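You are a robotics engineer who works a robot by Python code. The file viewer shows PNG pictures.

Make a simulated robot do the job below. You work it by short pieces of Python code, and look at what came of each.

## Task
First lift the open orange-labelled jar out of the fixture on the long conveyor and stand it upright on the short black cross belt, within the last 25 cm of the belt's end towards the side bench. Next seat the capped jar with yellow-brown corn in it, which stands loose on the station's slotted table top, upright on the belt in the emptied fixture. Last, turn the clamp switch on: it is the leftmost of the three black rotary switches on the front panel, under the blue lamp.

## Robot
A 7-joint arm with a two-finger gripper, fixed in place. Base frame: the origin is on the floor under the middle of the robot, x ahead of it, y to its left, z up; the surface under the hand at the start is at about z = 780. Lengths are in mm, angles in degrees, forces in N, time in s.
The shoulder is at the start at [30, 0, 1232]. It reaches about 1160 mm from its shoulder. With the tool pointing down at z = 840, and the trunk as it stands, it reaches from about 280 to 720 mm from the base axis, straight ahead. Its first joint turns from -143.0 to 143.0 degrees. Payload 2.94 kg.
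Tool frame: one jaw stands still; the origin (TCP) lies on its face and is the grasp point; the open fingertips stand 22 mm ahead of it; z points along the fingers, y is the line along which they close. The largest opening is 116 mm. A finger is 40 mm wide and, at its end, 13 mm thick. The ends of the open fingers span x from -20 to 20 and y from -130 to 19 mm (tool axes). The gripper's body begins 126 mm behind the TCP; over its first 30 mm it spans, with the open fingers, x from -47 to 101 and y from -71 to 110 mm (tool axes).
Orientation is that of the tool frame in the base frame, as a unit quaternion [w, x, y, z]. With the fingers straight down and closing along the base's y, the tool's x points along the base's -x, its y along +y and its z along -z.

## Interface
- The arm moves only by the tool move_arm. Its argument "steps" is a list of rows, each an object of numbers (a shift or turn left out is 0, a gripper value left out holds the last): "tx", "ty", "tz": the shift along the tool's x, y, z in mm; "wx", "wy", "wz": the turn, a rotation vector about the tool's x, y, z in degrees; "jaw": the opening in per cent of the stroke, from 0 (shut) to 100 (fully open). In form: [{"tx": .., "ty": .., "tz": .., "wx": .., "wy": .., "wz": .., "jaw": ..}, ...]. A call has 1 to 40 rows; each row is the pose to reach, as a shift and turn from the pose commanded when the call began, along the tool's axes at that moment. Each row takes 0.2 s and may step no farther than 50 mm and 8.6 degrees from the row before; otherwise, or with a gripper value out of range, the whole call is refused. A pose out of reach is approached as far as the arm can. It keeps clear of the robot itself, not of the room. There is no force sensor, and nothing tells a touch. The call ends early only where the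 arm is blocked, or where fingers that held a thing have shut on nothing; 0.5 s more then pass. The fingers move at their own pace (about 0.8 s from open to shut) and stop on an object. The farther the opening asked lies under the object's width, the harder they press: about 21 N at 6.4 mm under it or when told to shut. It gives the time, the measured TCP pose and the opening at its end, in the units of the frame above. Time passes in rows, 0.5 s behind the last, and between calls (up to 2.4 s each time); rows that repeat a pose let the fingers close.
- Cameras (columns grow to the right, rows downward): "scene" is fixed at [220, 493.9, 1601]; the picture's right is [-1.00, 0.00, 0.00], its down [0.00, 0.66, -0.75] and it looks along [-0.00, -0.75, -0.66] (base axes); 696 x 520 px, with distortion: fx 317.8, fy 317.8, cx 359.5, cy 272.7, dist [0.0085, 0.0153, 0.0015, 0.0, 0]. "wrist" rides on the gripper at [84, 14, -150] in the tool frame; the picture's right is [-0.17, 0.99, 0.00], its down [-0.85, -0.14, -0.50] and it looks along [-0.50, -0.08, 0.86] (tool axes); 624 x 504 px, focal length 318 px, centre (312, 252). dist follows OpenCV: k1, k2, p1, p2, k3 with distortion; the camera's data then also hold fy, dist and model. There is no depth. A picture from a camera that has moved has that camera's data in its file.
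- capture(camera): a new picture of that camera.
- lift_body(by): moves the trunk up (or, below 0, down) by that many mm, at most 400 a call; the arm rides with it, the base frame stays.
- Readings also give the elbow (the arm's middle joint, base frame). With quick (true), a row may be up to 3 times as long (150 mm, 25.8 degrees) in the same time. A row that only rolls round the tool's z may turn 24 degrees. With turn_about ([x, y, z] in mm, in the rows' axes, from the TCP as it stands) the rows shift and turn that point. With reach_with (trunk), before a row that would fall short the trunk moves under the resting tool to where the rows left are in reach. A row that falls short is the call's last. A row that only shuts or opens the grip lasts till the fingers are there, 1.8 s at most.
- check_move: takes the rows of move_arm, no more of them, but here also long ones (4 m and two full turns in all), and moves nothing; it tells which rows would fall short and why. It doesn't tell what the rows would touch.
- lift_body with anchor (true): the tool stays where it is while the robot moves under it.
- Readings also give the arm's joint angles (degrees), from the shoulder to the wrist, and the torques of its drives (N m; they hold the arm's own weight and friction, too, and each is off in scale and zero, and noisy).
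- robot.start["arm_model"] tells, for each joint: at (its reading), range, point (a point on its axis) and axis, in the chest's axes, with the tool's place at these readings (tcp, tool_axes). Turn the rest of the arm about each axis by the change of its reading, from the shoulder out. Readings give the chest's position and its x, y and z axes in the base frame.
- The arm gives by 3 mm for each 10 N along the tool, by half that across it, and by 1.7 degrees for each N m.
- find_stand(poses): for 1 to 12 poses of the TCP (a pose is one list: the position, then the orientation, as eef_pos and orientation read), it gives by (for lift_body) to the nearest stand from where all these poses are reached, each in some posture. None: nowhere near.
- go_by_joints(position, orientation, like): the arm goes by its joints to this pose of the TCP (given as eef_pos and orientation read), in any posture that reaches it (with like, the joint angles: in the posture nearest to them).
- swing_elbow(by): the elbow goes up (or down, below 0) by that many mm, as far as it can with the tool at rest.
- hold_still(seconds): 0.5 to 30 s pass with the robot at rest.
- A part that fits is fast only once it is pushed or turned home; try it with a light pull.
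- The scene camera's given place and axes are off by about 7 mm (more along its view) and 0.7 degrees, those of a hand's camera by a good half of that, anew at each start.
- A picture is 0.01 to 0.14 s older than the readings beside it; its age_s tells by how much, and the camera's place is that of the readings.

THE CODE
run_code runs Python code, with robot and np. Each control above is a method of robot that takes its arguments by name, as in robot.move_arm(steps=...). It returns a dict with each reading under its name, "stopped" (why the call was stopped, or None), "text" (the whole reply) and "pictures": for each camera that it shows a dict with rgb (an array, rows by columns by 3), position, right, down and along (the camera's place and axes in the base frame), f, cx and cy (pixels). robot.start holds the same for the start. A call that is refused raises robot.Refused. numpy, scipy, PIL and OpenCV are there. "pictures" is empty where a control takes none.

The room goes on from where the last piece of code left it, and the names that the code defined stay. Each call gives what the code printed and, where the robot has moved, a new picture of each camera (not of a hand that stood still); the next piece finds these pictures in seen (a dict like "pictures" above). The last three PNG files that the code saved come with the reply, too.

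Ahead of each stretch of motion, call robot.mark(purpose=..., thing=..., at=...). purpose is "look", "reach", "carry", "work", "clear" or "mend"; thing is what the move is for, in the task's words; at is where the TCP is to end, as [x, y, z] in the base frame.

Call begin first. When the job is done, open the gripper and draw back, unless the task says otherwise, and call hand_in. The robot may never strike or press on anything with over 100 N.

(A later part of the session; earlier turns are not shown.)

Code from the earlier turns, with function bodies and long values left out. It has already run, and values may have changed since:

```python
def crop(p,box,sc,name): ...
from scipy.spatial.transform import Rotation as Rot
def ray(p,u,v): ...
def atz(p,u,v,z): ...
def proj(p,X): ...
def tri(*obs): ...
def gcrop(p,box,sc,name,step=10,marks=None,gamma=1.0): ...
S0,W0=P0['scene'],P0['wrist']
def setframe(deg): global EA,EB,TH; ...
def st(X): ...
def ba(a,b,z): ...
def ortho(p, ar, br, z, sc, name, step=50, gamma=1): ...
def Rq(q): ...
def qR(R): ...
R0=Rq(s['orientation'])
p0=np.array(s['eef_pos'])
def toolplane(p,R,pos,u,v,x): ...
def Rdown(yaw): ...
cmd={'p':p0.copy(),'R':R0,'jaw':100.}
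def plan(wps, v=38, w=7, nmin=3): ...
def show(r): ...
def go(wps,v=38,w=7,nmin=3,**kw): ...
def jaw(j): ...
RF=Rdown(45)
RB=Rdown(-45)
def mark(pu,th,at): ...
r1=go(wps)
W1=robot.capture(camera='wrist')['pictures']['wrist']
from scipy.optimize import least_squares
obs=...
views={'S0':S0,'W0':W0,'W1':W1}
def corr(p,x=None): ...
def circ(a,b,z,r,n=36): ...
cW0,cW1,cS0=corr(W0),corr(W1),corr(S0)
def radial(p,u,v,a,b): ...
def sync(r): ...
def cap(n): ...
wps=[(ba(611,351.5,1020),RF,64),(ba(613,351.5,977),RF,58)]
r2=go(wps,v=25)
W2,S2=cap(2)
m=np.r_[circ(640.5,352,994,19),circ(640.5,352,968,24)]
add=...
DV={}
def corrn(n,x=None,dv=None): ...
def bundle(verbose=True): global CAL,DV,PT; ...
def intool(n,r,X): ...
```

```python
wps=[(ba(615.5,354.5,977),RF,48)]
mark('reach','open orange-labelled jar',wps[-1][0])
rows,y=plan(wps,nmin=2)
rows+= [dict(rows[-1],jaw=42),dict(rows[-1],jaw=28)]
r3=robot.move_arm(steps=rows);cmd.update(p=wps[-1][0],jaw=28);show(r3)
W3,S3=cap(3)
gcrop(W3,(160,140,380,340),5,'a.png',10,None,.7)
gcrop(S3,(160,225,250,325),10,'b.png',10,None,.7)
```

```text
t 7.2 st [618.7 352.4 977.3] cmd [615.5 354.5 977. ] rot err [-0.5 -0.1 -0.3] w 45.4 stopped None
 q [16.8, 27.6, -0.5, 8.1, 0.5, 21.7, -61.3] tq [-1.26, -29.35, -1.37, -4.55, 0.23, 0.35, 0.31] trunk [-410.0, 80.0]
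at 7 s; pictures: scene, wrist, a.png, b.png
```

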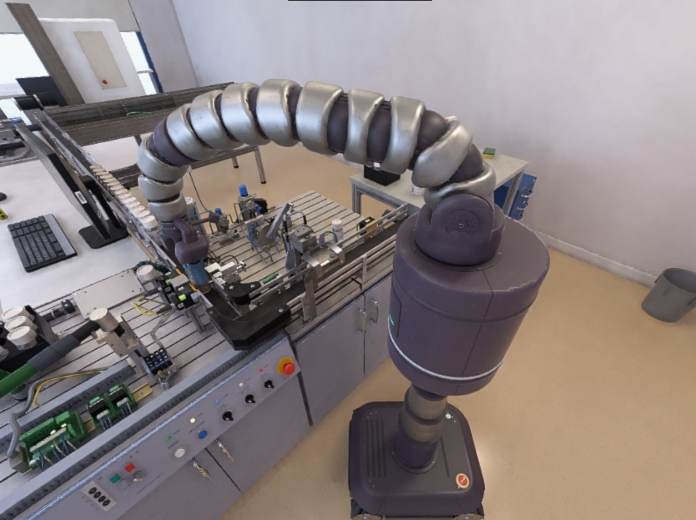

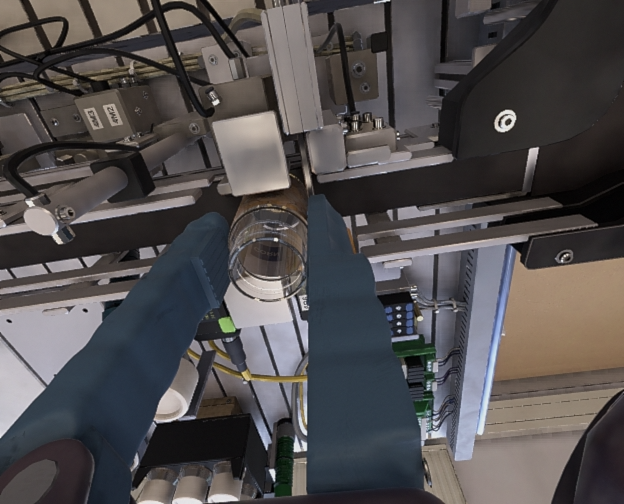

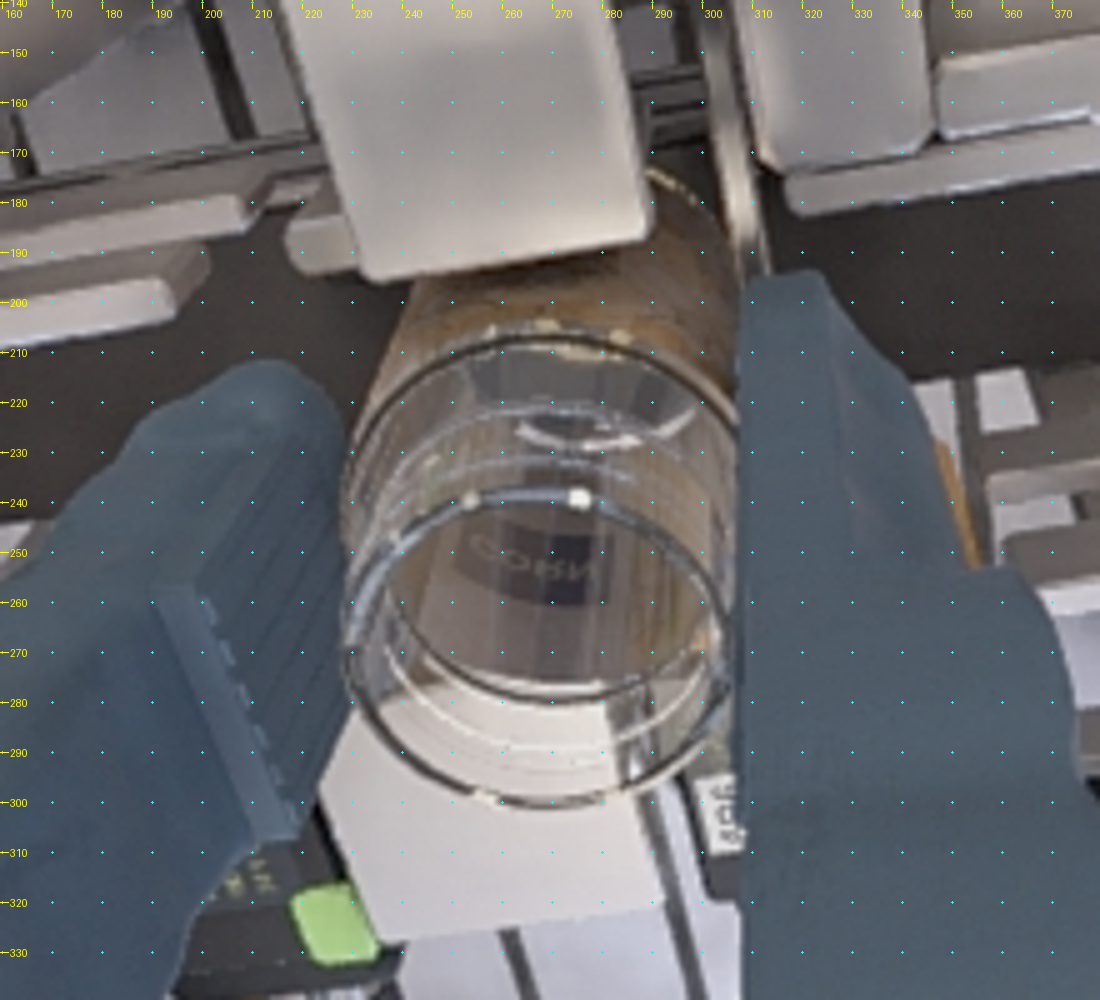

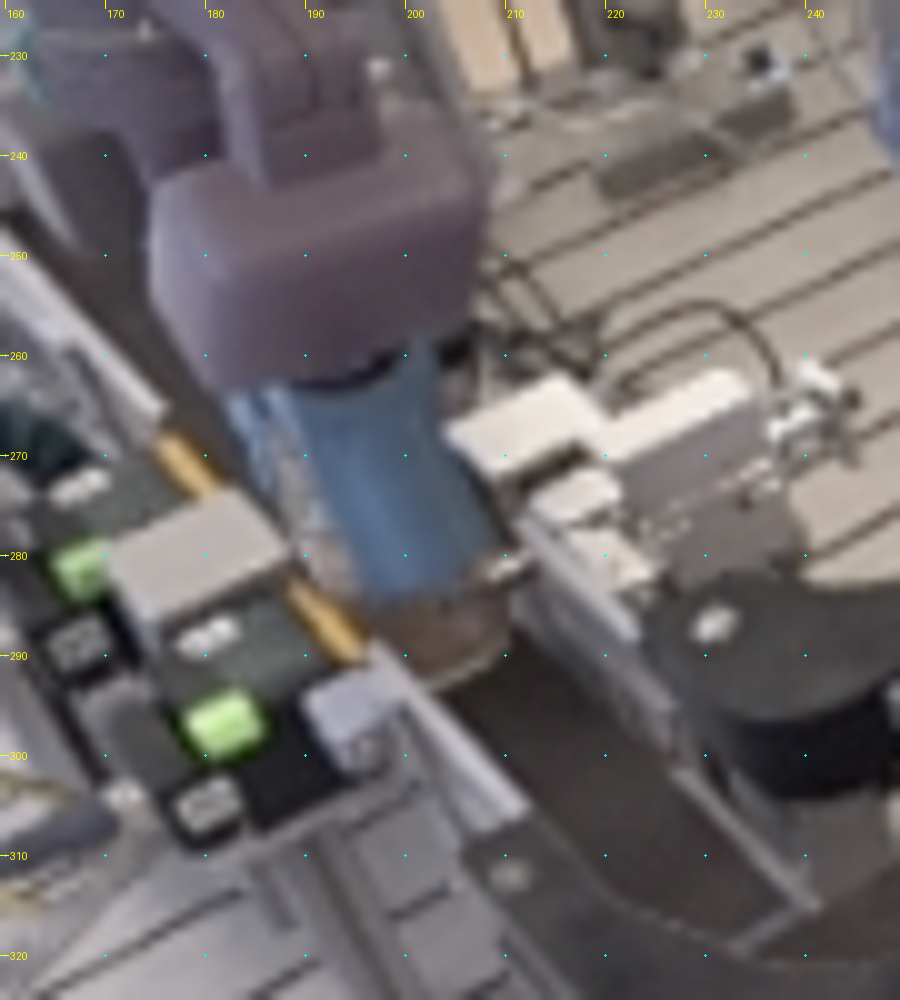

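```python
cS0=corr(S0)
for k,uv,z in [('far rail end',(407,202.7),965),('far rail',(345,239),965),('far rail',(262,287.5),965),('near rail',(395,235),965),('near rail',(330,275.5),965),('belt end far',(408,214.5),910),('belt far edge',(385,229),910),('belt far edge',(350,250.5),910),('sensor',(375,219.5),958),('sensor',(364.5,225),958),('post',(364,255),965)]:
    print(k,st(atz(cS0,*uv,z)))
ortho(cS0,(300,620),(-620,150),965,1.8,'a.png',50,.7)
wps=[(ba(616,354.5,1020),RF,28),(ba(616,354,1070),RF,28),(ba(632,250,1160),Rdown(32),28),(ba(640,70,1180),Rdown(8),28),(ba(590,-130,1165),Rdown(-20),28),(ba(436,-325,1085),RB,28)]
rows,y=plan(wps);print(y)
print(robot.check_move(steps=rows)['text'])
```

```text
far rail end [ 465.2 -431.9  965. ]
far rail [461.5 -86.9 965. ]
far rail [458.2 243.2 965. ]
near rail [ 354.9 -225.7  965. ]
near rail [358.   72.3 965. ]
belt end far [ 458.9 -439.2  910. ]
belt far edge [ 456.1 -292.6  910. ]
belt far edge [ 454.9 -102.9  910. ]
sensor [ 479.4 -258.5  958. ]
sensor [ 481.5 -203.9  958. ]
post [354.  -69.7 965. ]
[[ 615.7  354.5  991.8    0.     0.     0.    28. ]
 [ 616.   354.5 1021.4    0.     0.     0.    28. ]
 [ 616.   354.2 1058.3    0.     0.     0.    28. ]
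 [ 617.5  346.2 1093.7    0.     0.     0.9   28. ]
 [ 621.9  322.  1121.1    0.     0.     3.9   28. ]
 [ 626.8  292.2 1142.2    0.     0.     7.7   28. ]
 [ 631.2  258.9 1157.5    0.     0.    11.9   28. ]
 [ 634.   222.9 1165.6    0.     0.    16.5   28. ]
 [ 636.2  186.5 1171.4    0.     0.    21.3   28. ]
 [ 638.1  149.9 1175.8    0.     0.    26.2   28. ]
 [ 639.4  113.  1178.7    0.     0.    31.2   28. ]
 [ 640.    76.1 1180.     0.     0.    36.2   28. ]
 [ 638.3   39.2 1179.5    0.     0.    41.3   28. ]
 [ 632.5    2.7 1178.     0.     0.    46.4   28. ]
 [ 623.8  -33.1 1175.5    0.     0.    51.5   28. ]
 [ 613.   -68.3 1172.3    0.     0.    56.5   28. ]
 [ 600.6 -102.9 1168.5    0.     0.    61.3   28. ]
 [ 587.1 -137.  1164.     0.     0.    65.9   28. ]
 [ 571.3 -169.7 1157.4    0.     0.    70.3   28. ]
 [ 552.7 -200.4 1148.6    0.     0.    74.3   28. ]
 [ 532.  -229.1 1137.9    0.     0.    78.1   28. ]
 [ 509.6 -255.9 1125.8    0.     0.    81.5   28. ]
 [ 485.8 -280.9 1112.7    0.     0.    84.6   28. ]
 [ 460.8 -304.3 1098.8    0.     0.    87.5   28. ]
 [ 443.9 -318.6 1089.4    0.     0.    89.2   28. ]
 [ 436.  -325.  1085.     0.     0.    90.    28. ]]
every row is in reach
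at 7 s; pictures: scene, wrist, a.png
```

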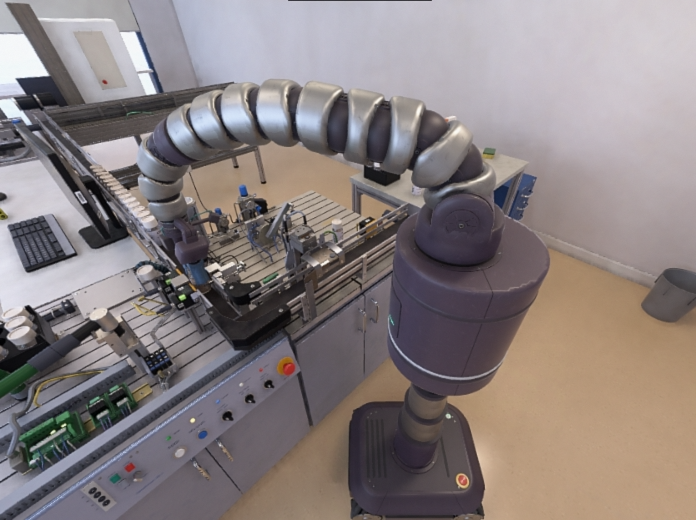

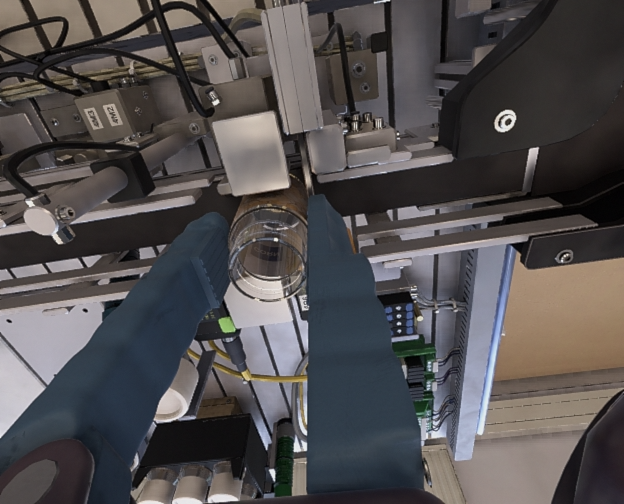

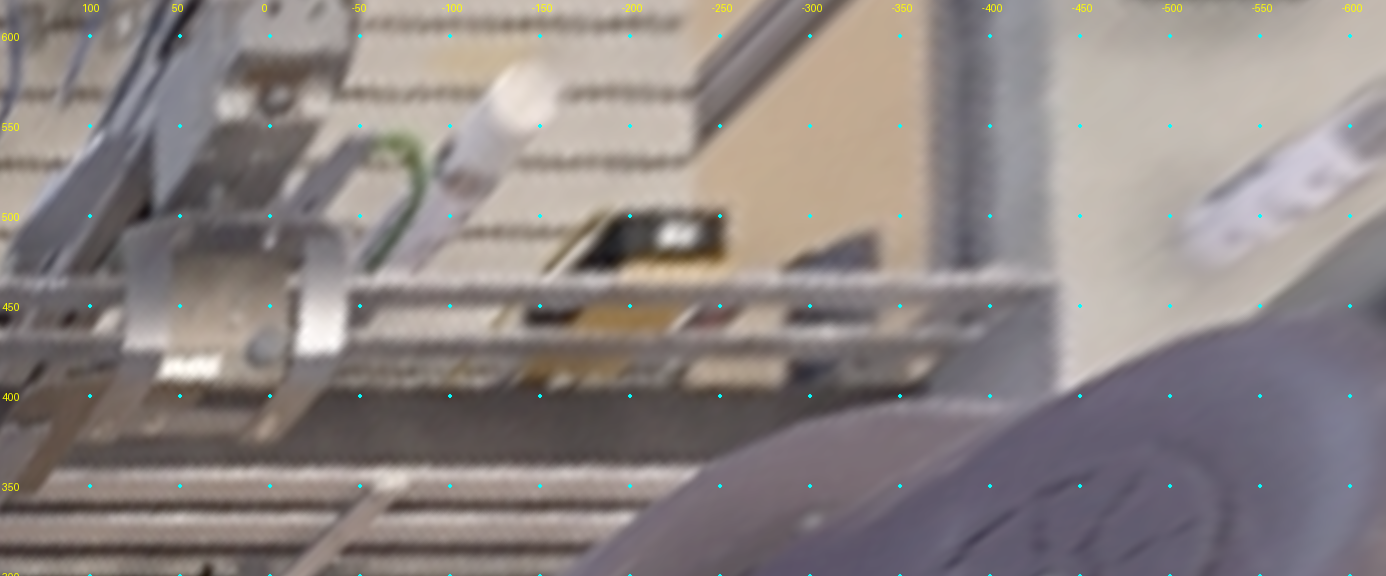

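```python
wps=[(ba(616,354,1068),RF,28)]
mark('carry','open orange-labelled jar',wps[-1][0])
r4=go(wps,v=25)
W4,S4=cap(4)
gcrop(W4,(160,100,380,340),4.5,'a.png',10,None,.7)
gcrop(S4,(160,215,250,315),10,'b.png',10,None,.7)
```

```text
t 8.7 st [ 616.8  352.5 1068.2] cmd [ 616.  354. 1068.] rot err [-0.4 -0.3 -0.3] w 45.0 stopped None
 q [17.2, 24.4, -0.8, 8.7, 0.8, 24.0, -61.3] tq [-0.88, -35.31, -0.99, -1.89, -0.07, -1.66, 0.3] trunk [-410.0, 80.0]
at 9 s; pictures: scene, wrist, a.png, b.png
```

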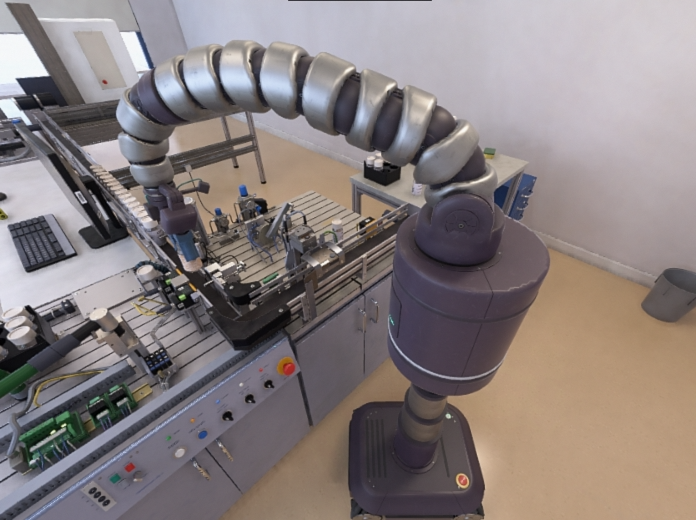

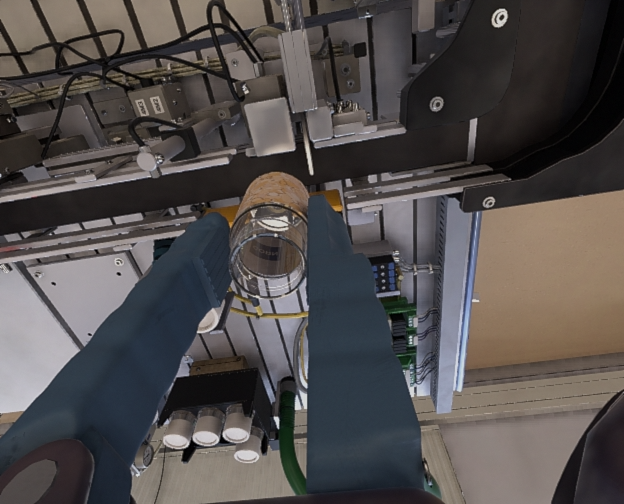

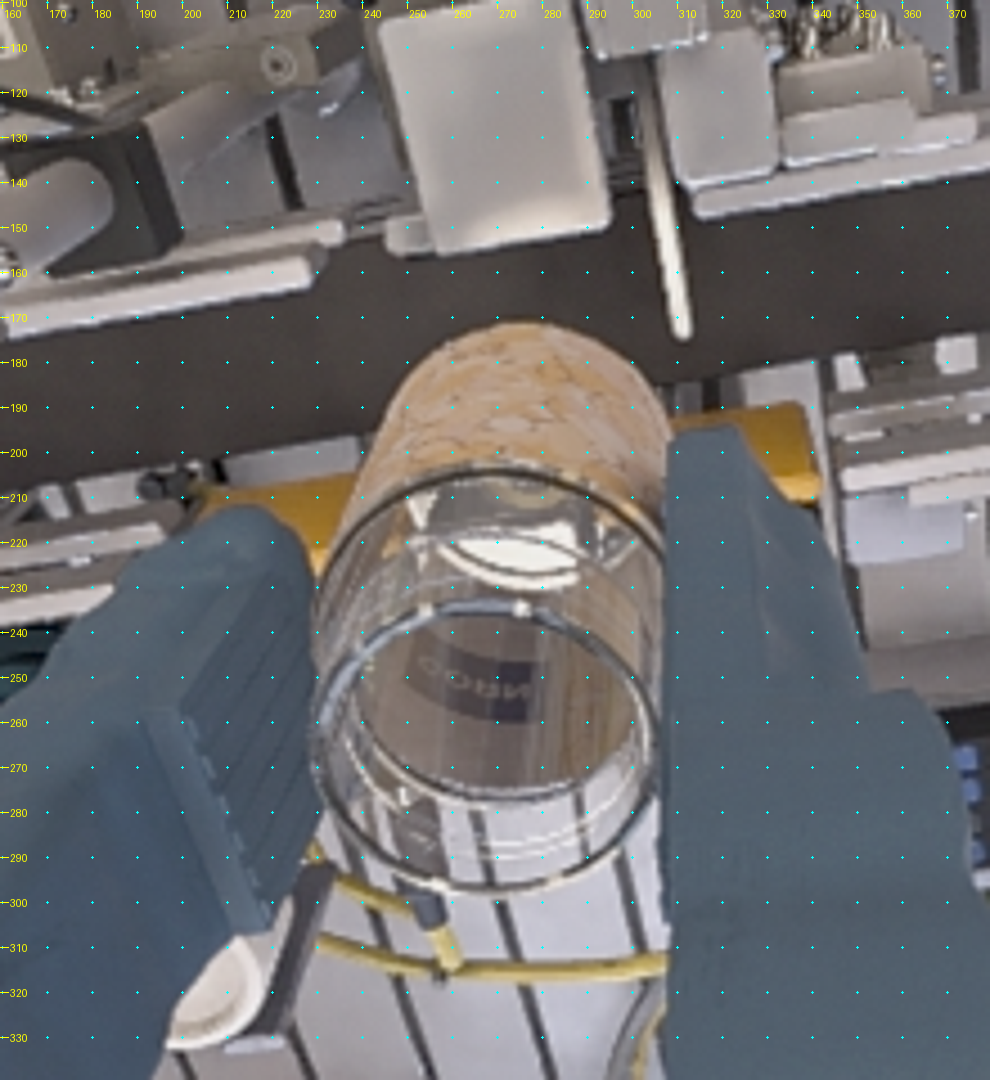

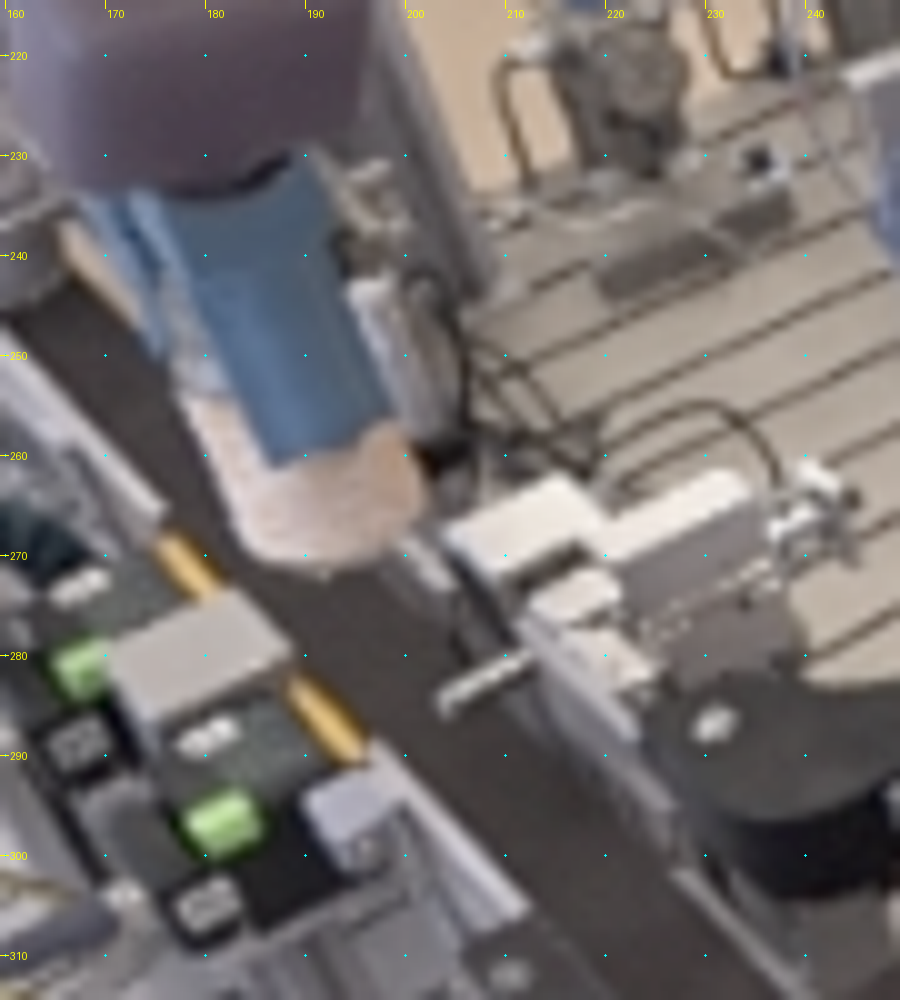

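```python
wps=[(ba(632,250,1150),Rdown(32),28),(ba(640,70,1180),Rdown(8),28),(ba(585,-120,1165),Rdown(-20),28),(ba(424,-296,1085),RB,28)]
mark('carry','open orange-labelled jar',wps[-1][0])
r5=go(wps)
W5,S5=cap(5)
gcrop(W5,(0,0,624,504),2.2,'a.png',50,None,.8)
gcrop(S5,(320,150,430,270),9,'b.png',10,None,.7)
ortho(corr(W5),(300,620),(-560,0),910,2.4,'c.png',20,.7)
```

```text
t 14.1 st [ 427.9 -296.5 1083.9] cmd [ 424. -296. 1085.] rot err [-0.4  0.3 -0.2] w 45.0 stopped None
 q [69.3, 14.4, 16.6, 23.2, -34.4, 14.8, -22.4] tq [-1.03, -24.9, -3.68, -4.34, 0.08, -0.08, 0.35] trunk [-410.0, 80.0]
at 14 s; pictures: scene, wrist, a.png, b.png, c.png
```

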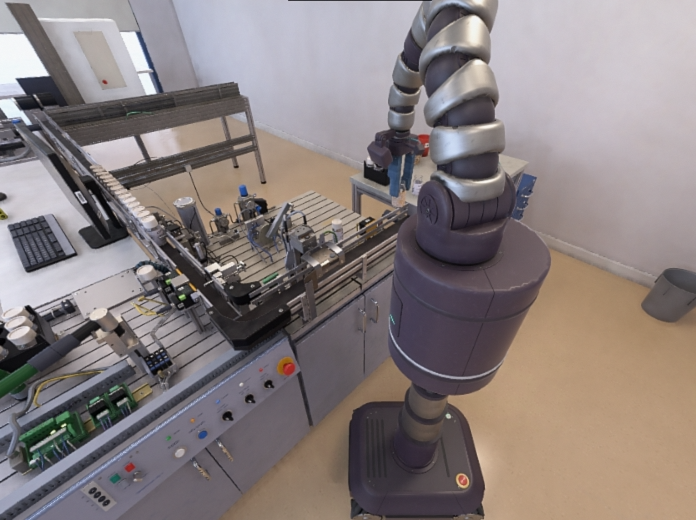

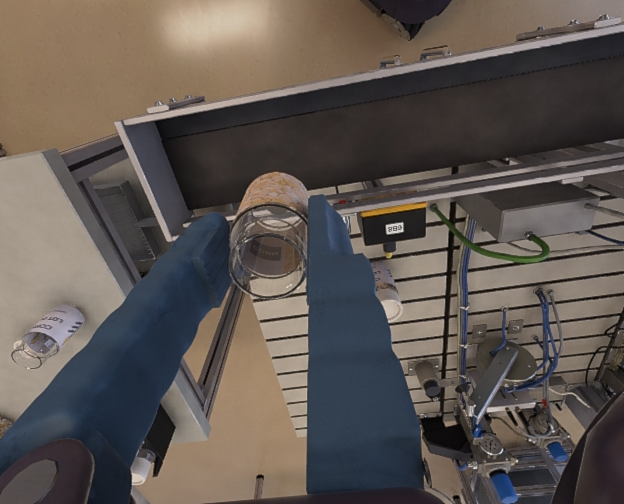

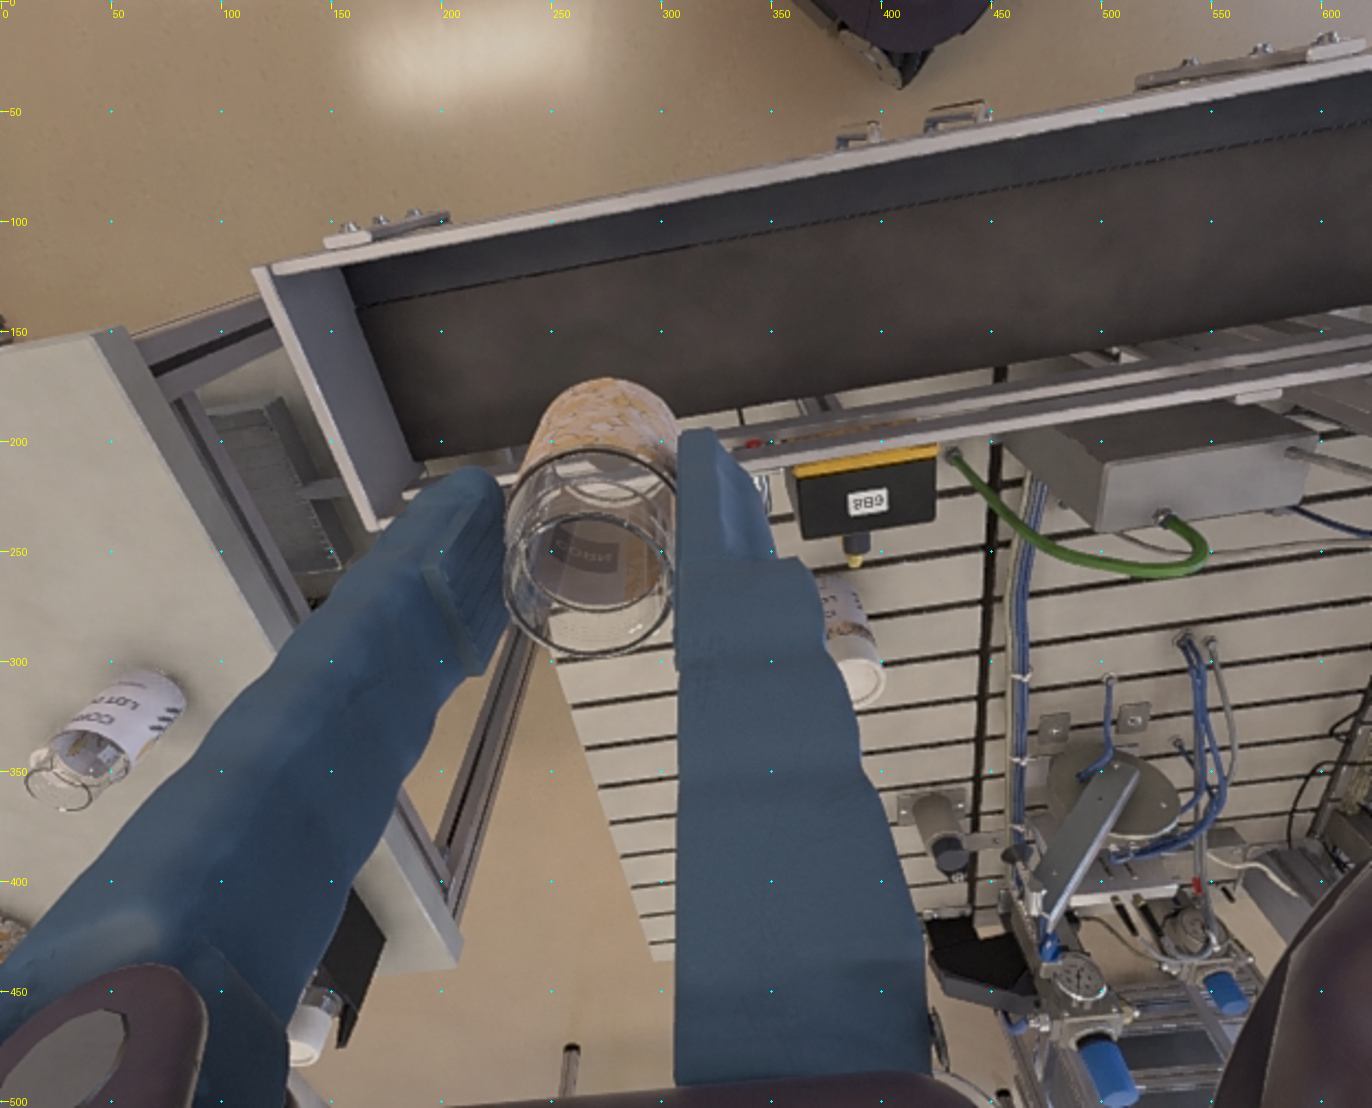

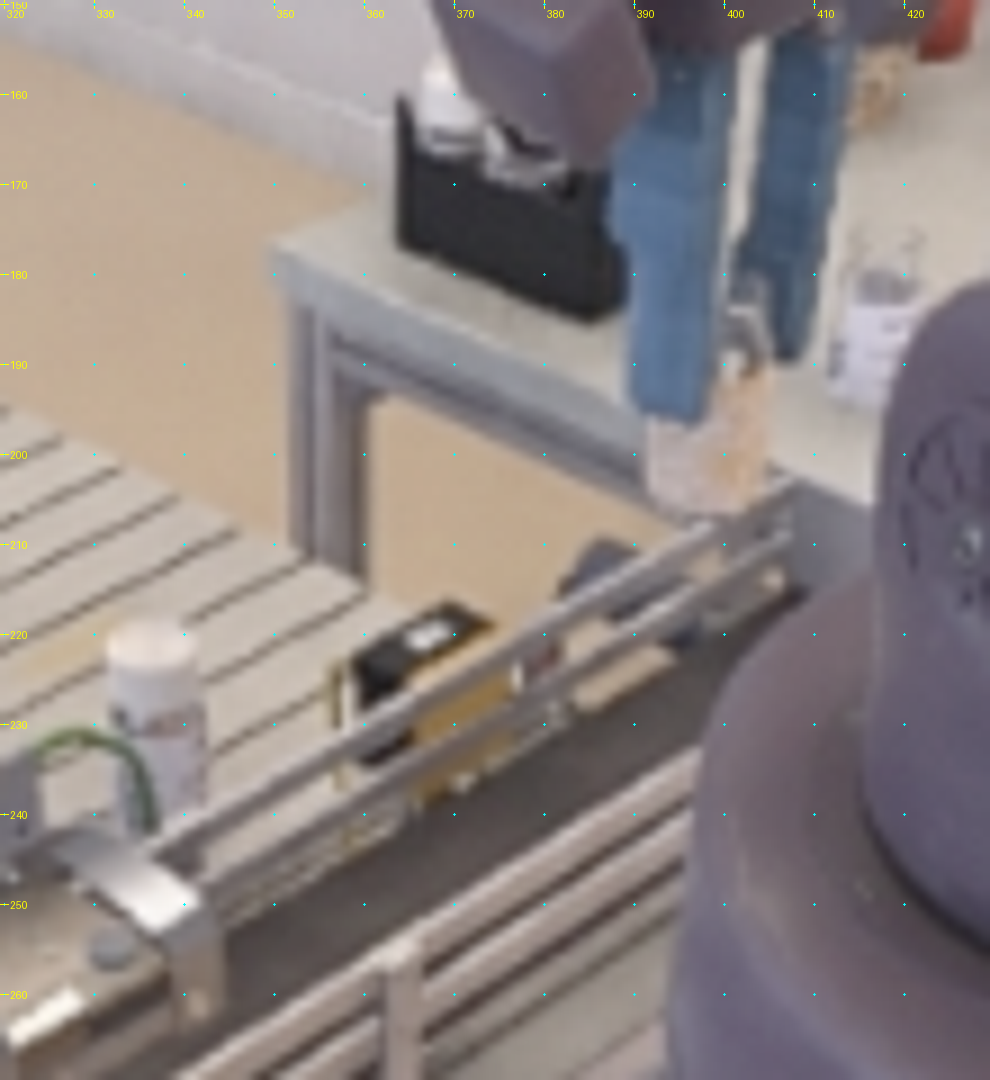

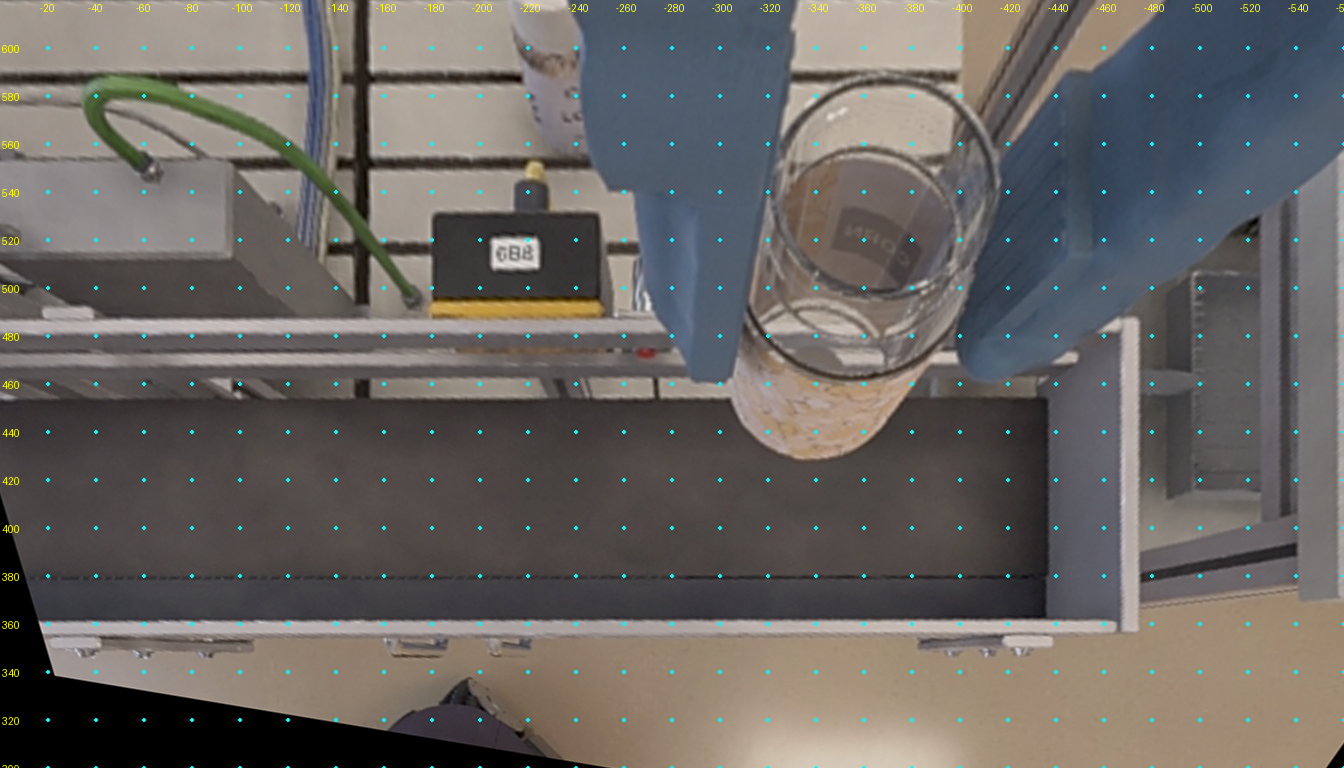

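```python
gcrop(W5,(340,170,600,350),5,'a.png',10,None,.8)
gcrop(W5,(400,330,624,504),5.5,'b.png',10,None,.8)
gcrop(W0,(110,170,330,390),5,'c.png',10,None,.8)
```

```text
at 14 s; pictures: a.png, b.png, c.png
```

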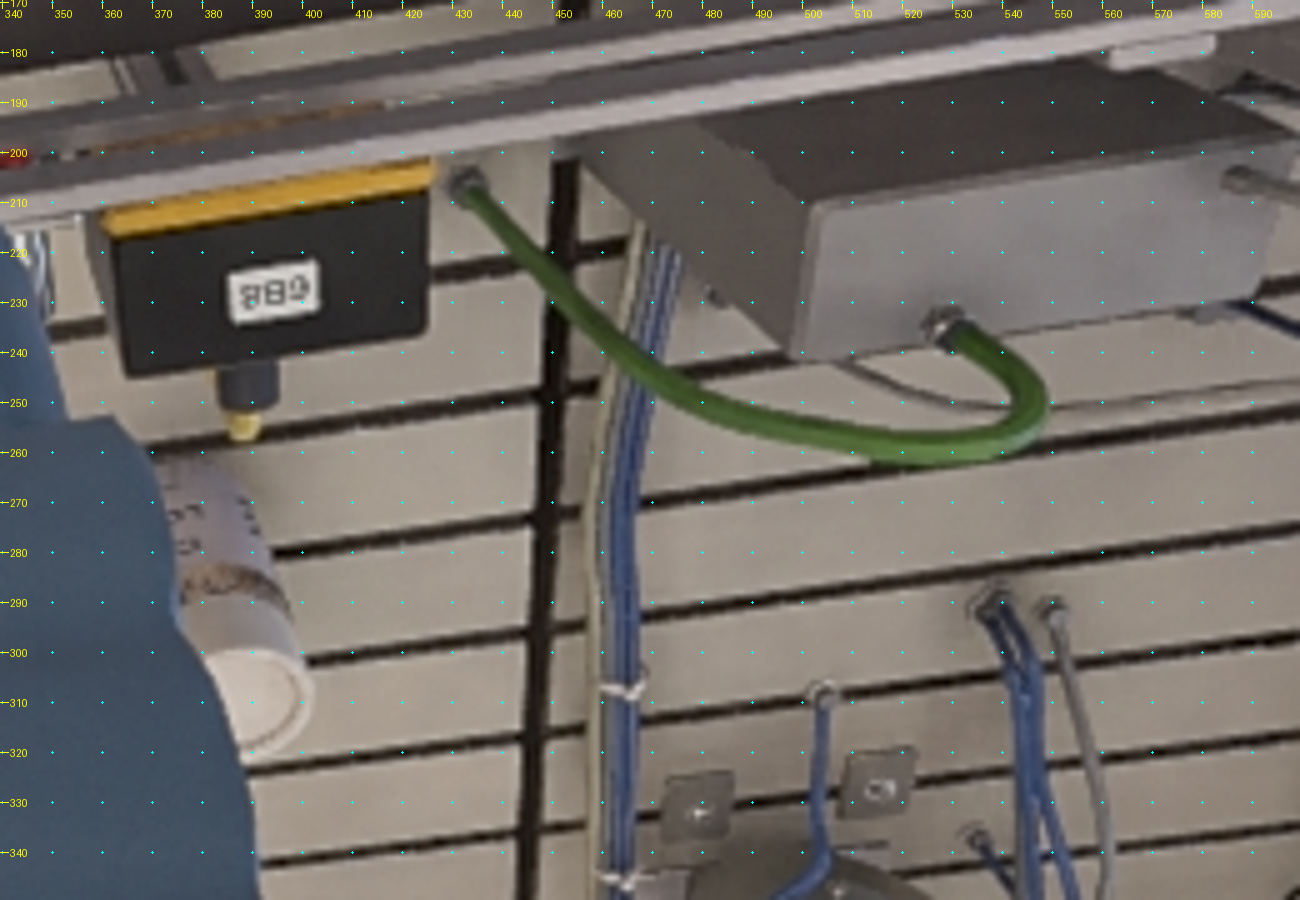

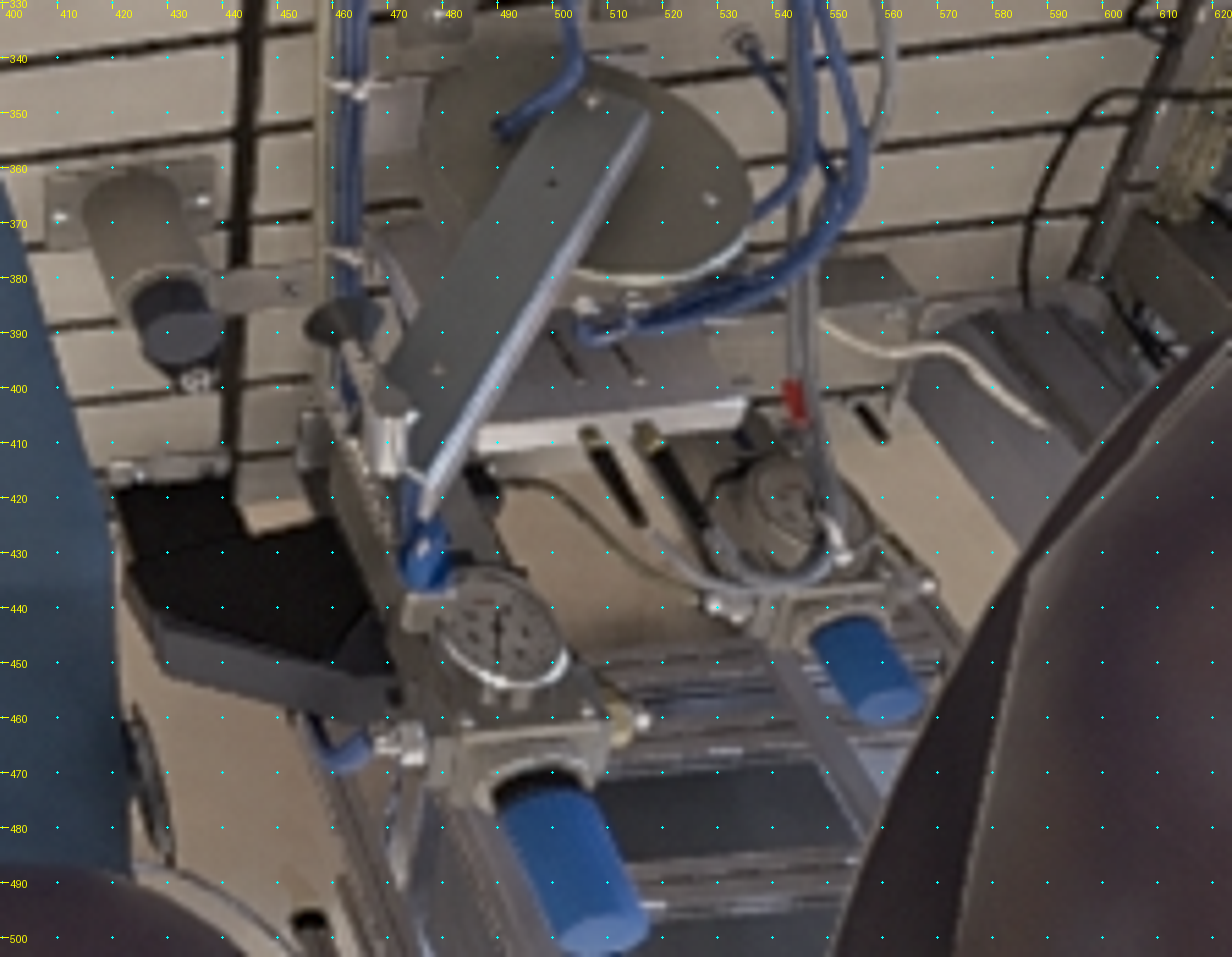

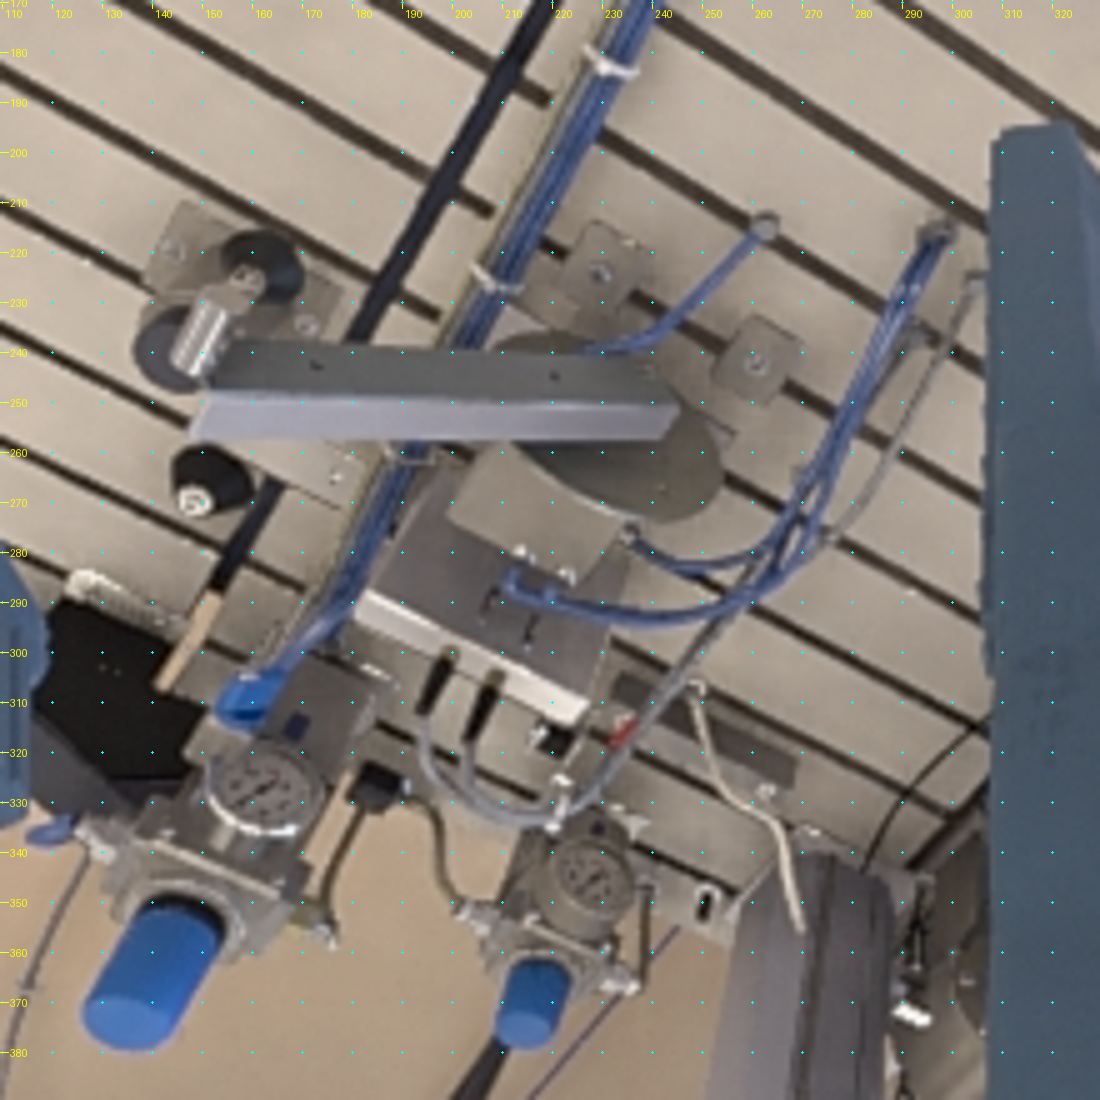

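```python
obs.update({
'sA':[('W0',229.5,224),('W5',479.5,332)],
'sB':[('W0',261,242.3),('W5',515.5,327.3)],
'sC':[('W0',171,234.7),('W5',436.5,366)],
'sD':[('W0',143.7,219.3),('W5',410.5,369)],
'tie':[('W0',232,183),('W5',464,307.7)],
'g1':[('W0',162,327.5),('W5',490,444)],
'red':[('W0',234.3,315.7),('W5',544,402.7)],
'hole':[('W0',220.5,244.6),('W5',499.8,362.8)],
'6B8':[('S0',367.2,220),('W5',394.3,227.8)],
'endfar':[('S0',407.7,202.3),('W5',169.5,239.5)],
'bench':[('S0',349.3,177.3),('W5',207,440)],
})
obs['blue1']=[('S0',242.3,186.5),('W0',135,374),('W5',509.3,499.5)]
obs['blue2']=[('S0',217,209),('W0',214.5,375.7),('W5',561,457.7)]
obs['cap'].append(('W5',387.3,310))
for k,v in {'screw1':(436,104),'screw2':(499.5,18),'screw3':(488.5,202.5),'wb1':(256.5,156.7),'wb2':(295.7,149.3)}.items(): obs[k].append(('W4',*v))
bundle()
cW5,cS0=corrn('W5'),corr(S0)
def edge(p,u,v0,v1):
    g=p['rgb'][v0:v1,u-1:u+2].astype(float).mean((1,2));d=np.abs(np.diff(g));i=d.argmax();lo=max(0,i-1);w=d[lo:i+2];return v0+.5+(w*np.arange(lo,lo+len(w))).sum()/w.sum()
for z in (900,910,920):
    print(z,'W5',[st(atz(cW5,u,edge(W5,u,v-4,v+4),z))[:2] for u,v in [(200,207),(325,186),(425,170)]],
      'S',[st(atz(cS0,u,edge(S0,u,v-2,v+3),z))[:2] for u,v in [(386,228),(388,227),(390,226),(392,225)]])
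print('end corner',tri((cW5,189,209),(cS0,407.3,214.3)),st(tri((cW5,189,209),(cS0,407.3,214.3))[0]))
# jar in hand
def tcam(n,r):
    c=corr(views[n]);R=Rq(r['orientation']).inv();q=dict(c)
    q.update(position=R.apply(c['position']-np.array(r['eef_pos'])),right=R.apply(c['right']),down=R.apply(c['down']),along=R.apply(c['along']));return q
TC=tcam('W4',r4)
def tcirc(x,y,z,r,n=36): t=np.linspace(0,2*np.pi,n,endpoint=False);return np.c_[x+r*np.cos(t),y+r*np.sin(t),z+0*t]
gcrop(W4,(215,160,325,310),7,'a.png',10,proj(TC,np.r_[tcirc(1,-22,-18,19),tcirc(1,-22,8,24),tcirc(1,-22,66,24)]),.8)
ortho(corrn('W1'),(340,560),(200,460),910,3.5,'b.png',20,.5)
ortho(cS0,(340,560),(200,460),910,3.5,'c.png',20,.5)
```

```text
cal [-0.02, 5.77, -10.75, -0.24, 0.07, 0.08, 2.0, 1.04, 0.3, 0.03, 0.02, 0.2]
W0 [-0.3  0.4 -0.4] [0.04, -0.03, -0.05]
W1 [ 0.2  0.  -0.2] [-0.0, 0.06, 0.05]
W2 [-0.6 -0.4  0.1] [0.02, -0.04, 0.01]
W4 [ 0.  -0.2  0.7] [-0.01, 0.01, 0.0]
W5 [ 1.1 -0.2  0. ] [0.0, 0.02, -0.07]
screw1 [516.  307.6 969.4] [0.4, 0.5, 0.2, 0.2, 0.2]
screw2 [477.8 263.2 969.5] [0.3, 0.2, 0.0, 0.0]
screw3 [469.9 391.3 968.4] [0.1, 0.3, 0.1, 0.1]
greenfar [688.2 419.8 956.2] [0.2, 0.2, 0.1, 0.1]
labelfar [720.6 407.2 958.7] [0.4, 0.3, 0.1]
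labelnear [627.8 407.1 958.4] [0.5, 0.2, 0.2]
wb1 [652.  322.5 969.8] [0.3, 0.3, 0.2, 0.4, 0.2]
wb2 [621.  321.9 970.2] [0.0, 0.4, 0.2, 0.2, 0.0]
wb3 [621.2 285.8 968.1] [0.7, 0.5, 0.6]
wb4 [651.5 285.5 969.8] [0.0, 0.4, 0.6, 0.2]
or2 [726.8 382.6 956.9] [0.1, 0.2, 0.1]
gb1 [679.4 377.5 963.4] [0.4, 0.5, 1.0, 0.6]
gb2 [678.8 416.2 965. ] [0.5, 1.1, 0.1, 0.4]
mouth [640.7 352.1 995.3] [0.9, 1.9, 0.3, 0.6]
lid [740.9 452.  987.9] [0.3, 0.7, 0.4]
cap [ 661.  -223.4  882.8] [0.6, 0.2, 0.4]
blue1 [1065.3  -43.1  964.8] [0.5, 0.1, 0.3]
blue2 [1074.3   88.   902.2] [0.1, 0.1, 0.1]
tube [1065.5  202.9  985.7] [0.4, 0.2]
ball [ 446.2   77.2 1063.6] [0.0, 0.0]
l1 [ 444.2   97.3 1062.4] [0.1, 0.0]
l2 [ 444.1   58.2 1061.9] [0.1, 0.0]
sA [830.5 -36.4 787.3] [0.1, 0.1]
sB [830.4  30.2 786.9] [0.1, 0.1]
sC [ 912.9 -115.2  787. ] [0.2, 0.2]
sD [ 911.7 -168.1  787.4] [0.1, 0.1]
tie [759.4 -70.4 790.3] [0.9, 0.9]
g1 [1030.5  -43.4  886.9] [0.0, 0.0]
red [949.5  55.7 865.8] [0.1, 0.1]
hole [833.8 -33.9 858.2] [0.0, 0.1]
6B8 [ 487.1 -225.5  966.3] [0.1, 0.0]
endfar [ 463.7 -438.2  964.4] [0.2, 0.0]
bench [ 997.5 -620.8  838.3] [0.4, 0.1]
900 W5 [array([ 459.7, -426.3]), array([ 459.6, -284.3]), array([ 459.8, -176.8])] S [array([ 467.3, -313.8]), array([ 467.2, -325.7]), array([ 466.8, -337.5]), array([ 466.6, -349.6])]
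910 W5 [array([ 456.3, -422. ]), array([ 456.2, -284.2]), array([ 456.4, -179.9])] S [array([ 457.8, -302. ]), array([ 457.7, -313.8]), array([ 457.3, -325.4]), array([ 457.1, -337.4])]
920 W5 [array([ 452.9, -417.7]), array([ 452.9, -284.1]), array([ 453.1, -183. ])] S [array([ 448.3, -290.3]), array([ 448.2, -301.9]), array([ 447.8, -313.3]), array([ 447.6, -325.1])]
end corner (array([  16.3, -625.5,  916.3]), array([0.8, 0.8])) [ 453.8 -430.8  916.3]
at 14 s; pictures: a.png, b.png, c.png
```

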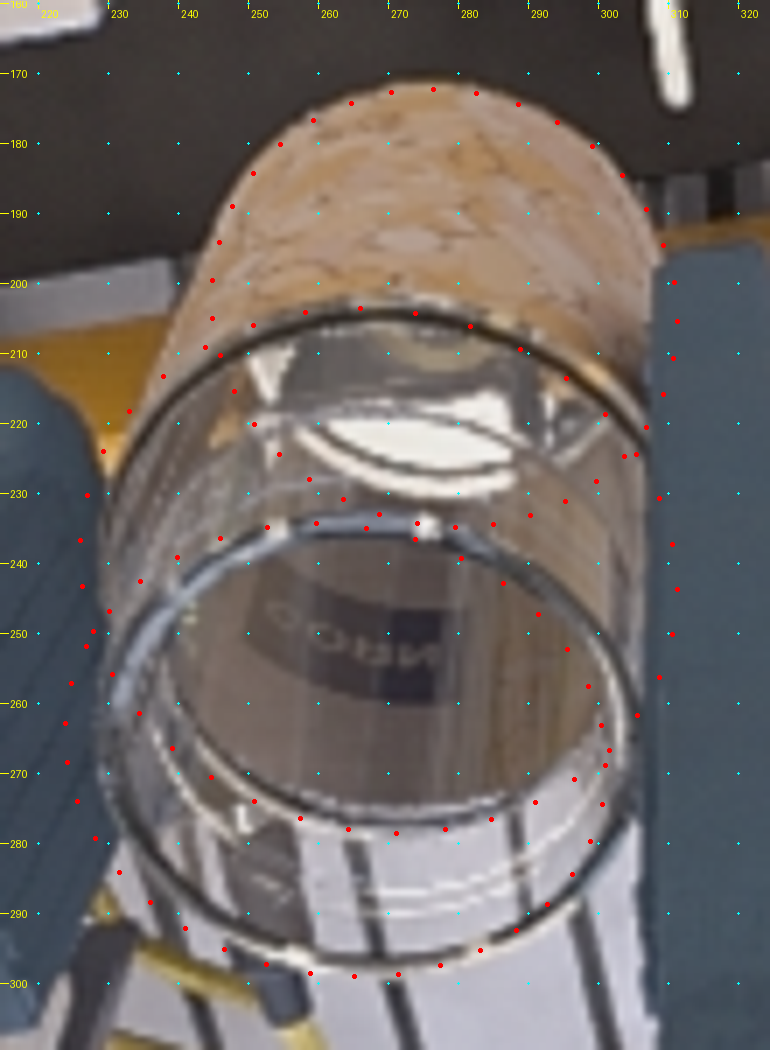

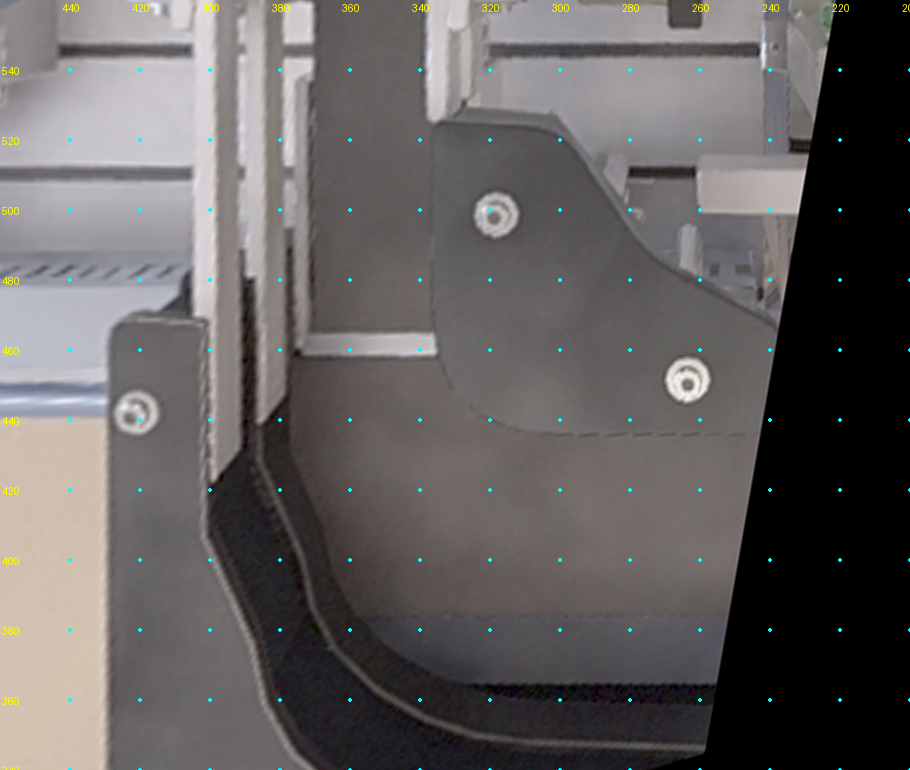

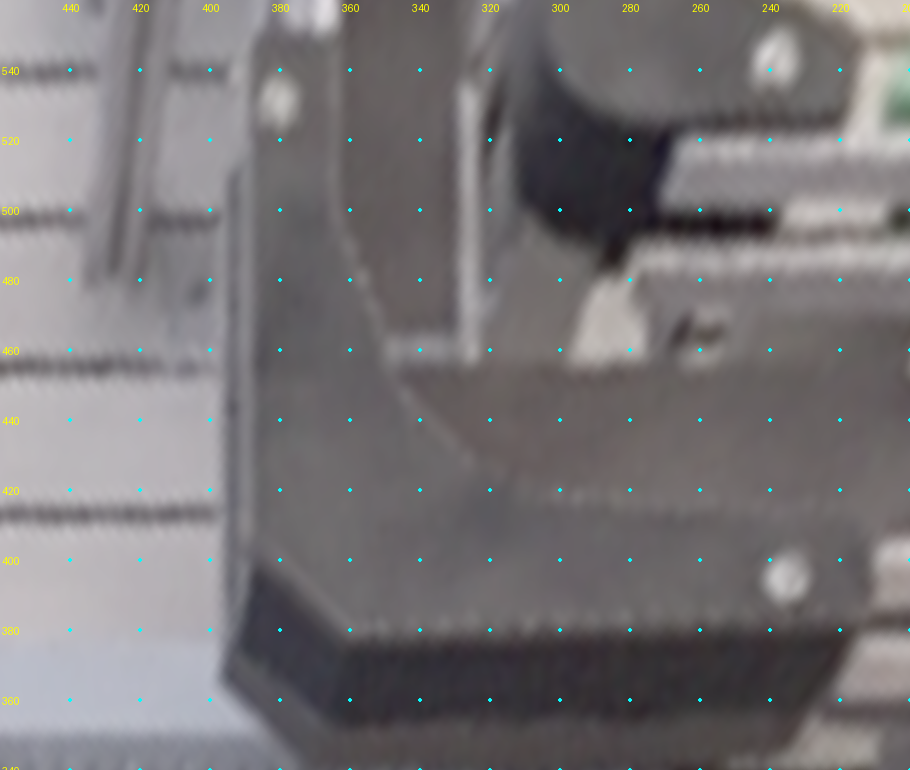

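```python
wps=[(ba(418,-296,1030),RB,28),(ba(417.5,-296,977.5),RB,28)]
mark('carry','open orange-labelled jar',wps[-1][0])
r6=go(wps,v=20)
W6,S6=cap(6)
gcrop(W6,(215,160,325,310),7,'a.png',10,proj(TC,np.r_[tcirc(1,-22,-18,19),tcirc(1,-22,8,24),tcirc(1,-22,66,24)]),.8)
gcrop(S6,(360,180,430,260),12,'b.png',10,None,.7)
ortho(corr(W6),(300,620),(-560,0),910,2.4,'c.png',20,.7)
```

```text
t 16.1 st [ 422.4 -300.4  977.8] cmd [ 417.5 -296.   977.5] rot err [ 0.   0.  -0.2] w 44.9 stopped None
 q [69.6, 18.9, 16.6, 23.2, -35.9, 10.3, -21.7] tq [-0.86, -13.69, -2.12, 4.31, 0.31, 0.99, 0.25] trunk [-410.0, 80.0]
at 16 s; pictures: scene, wrist, a.png, b.png, c.png
```

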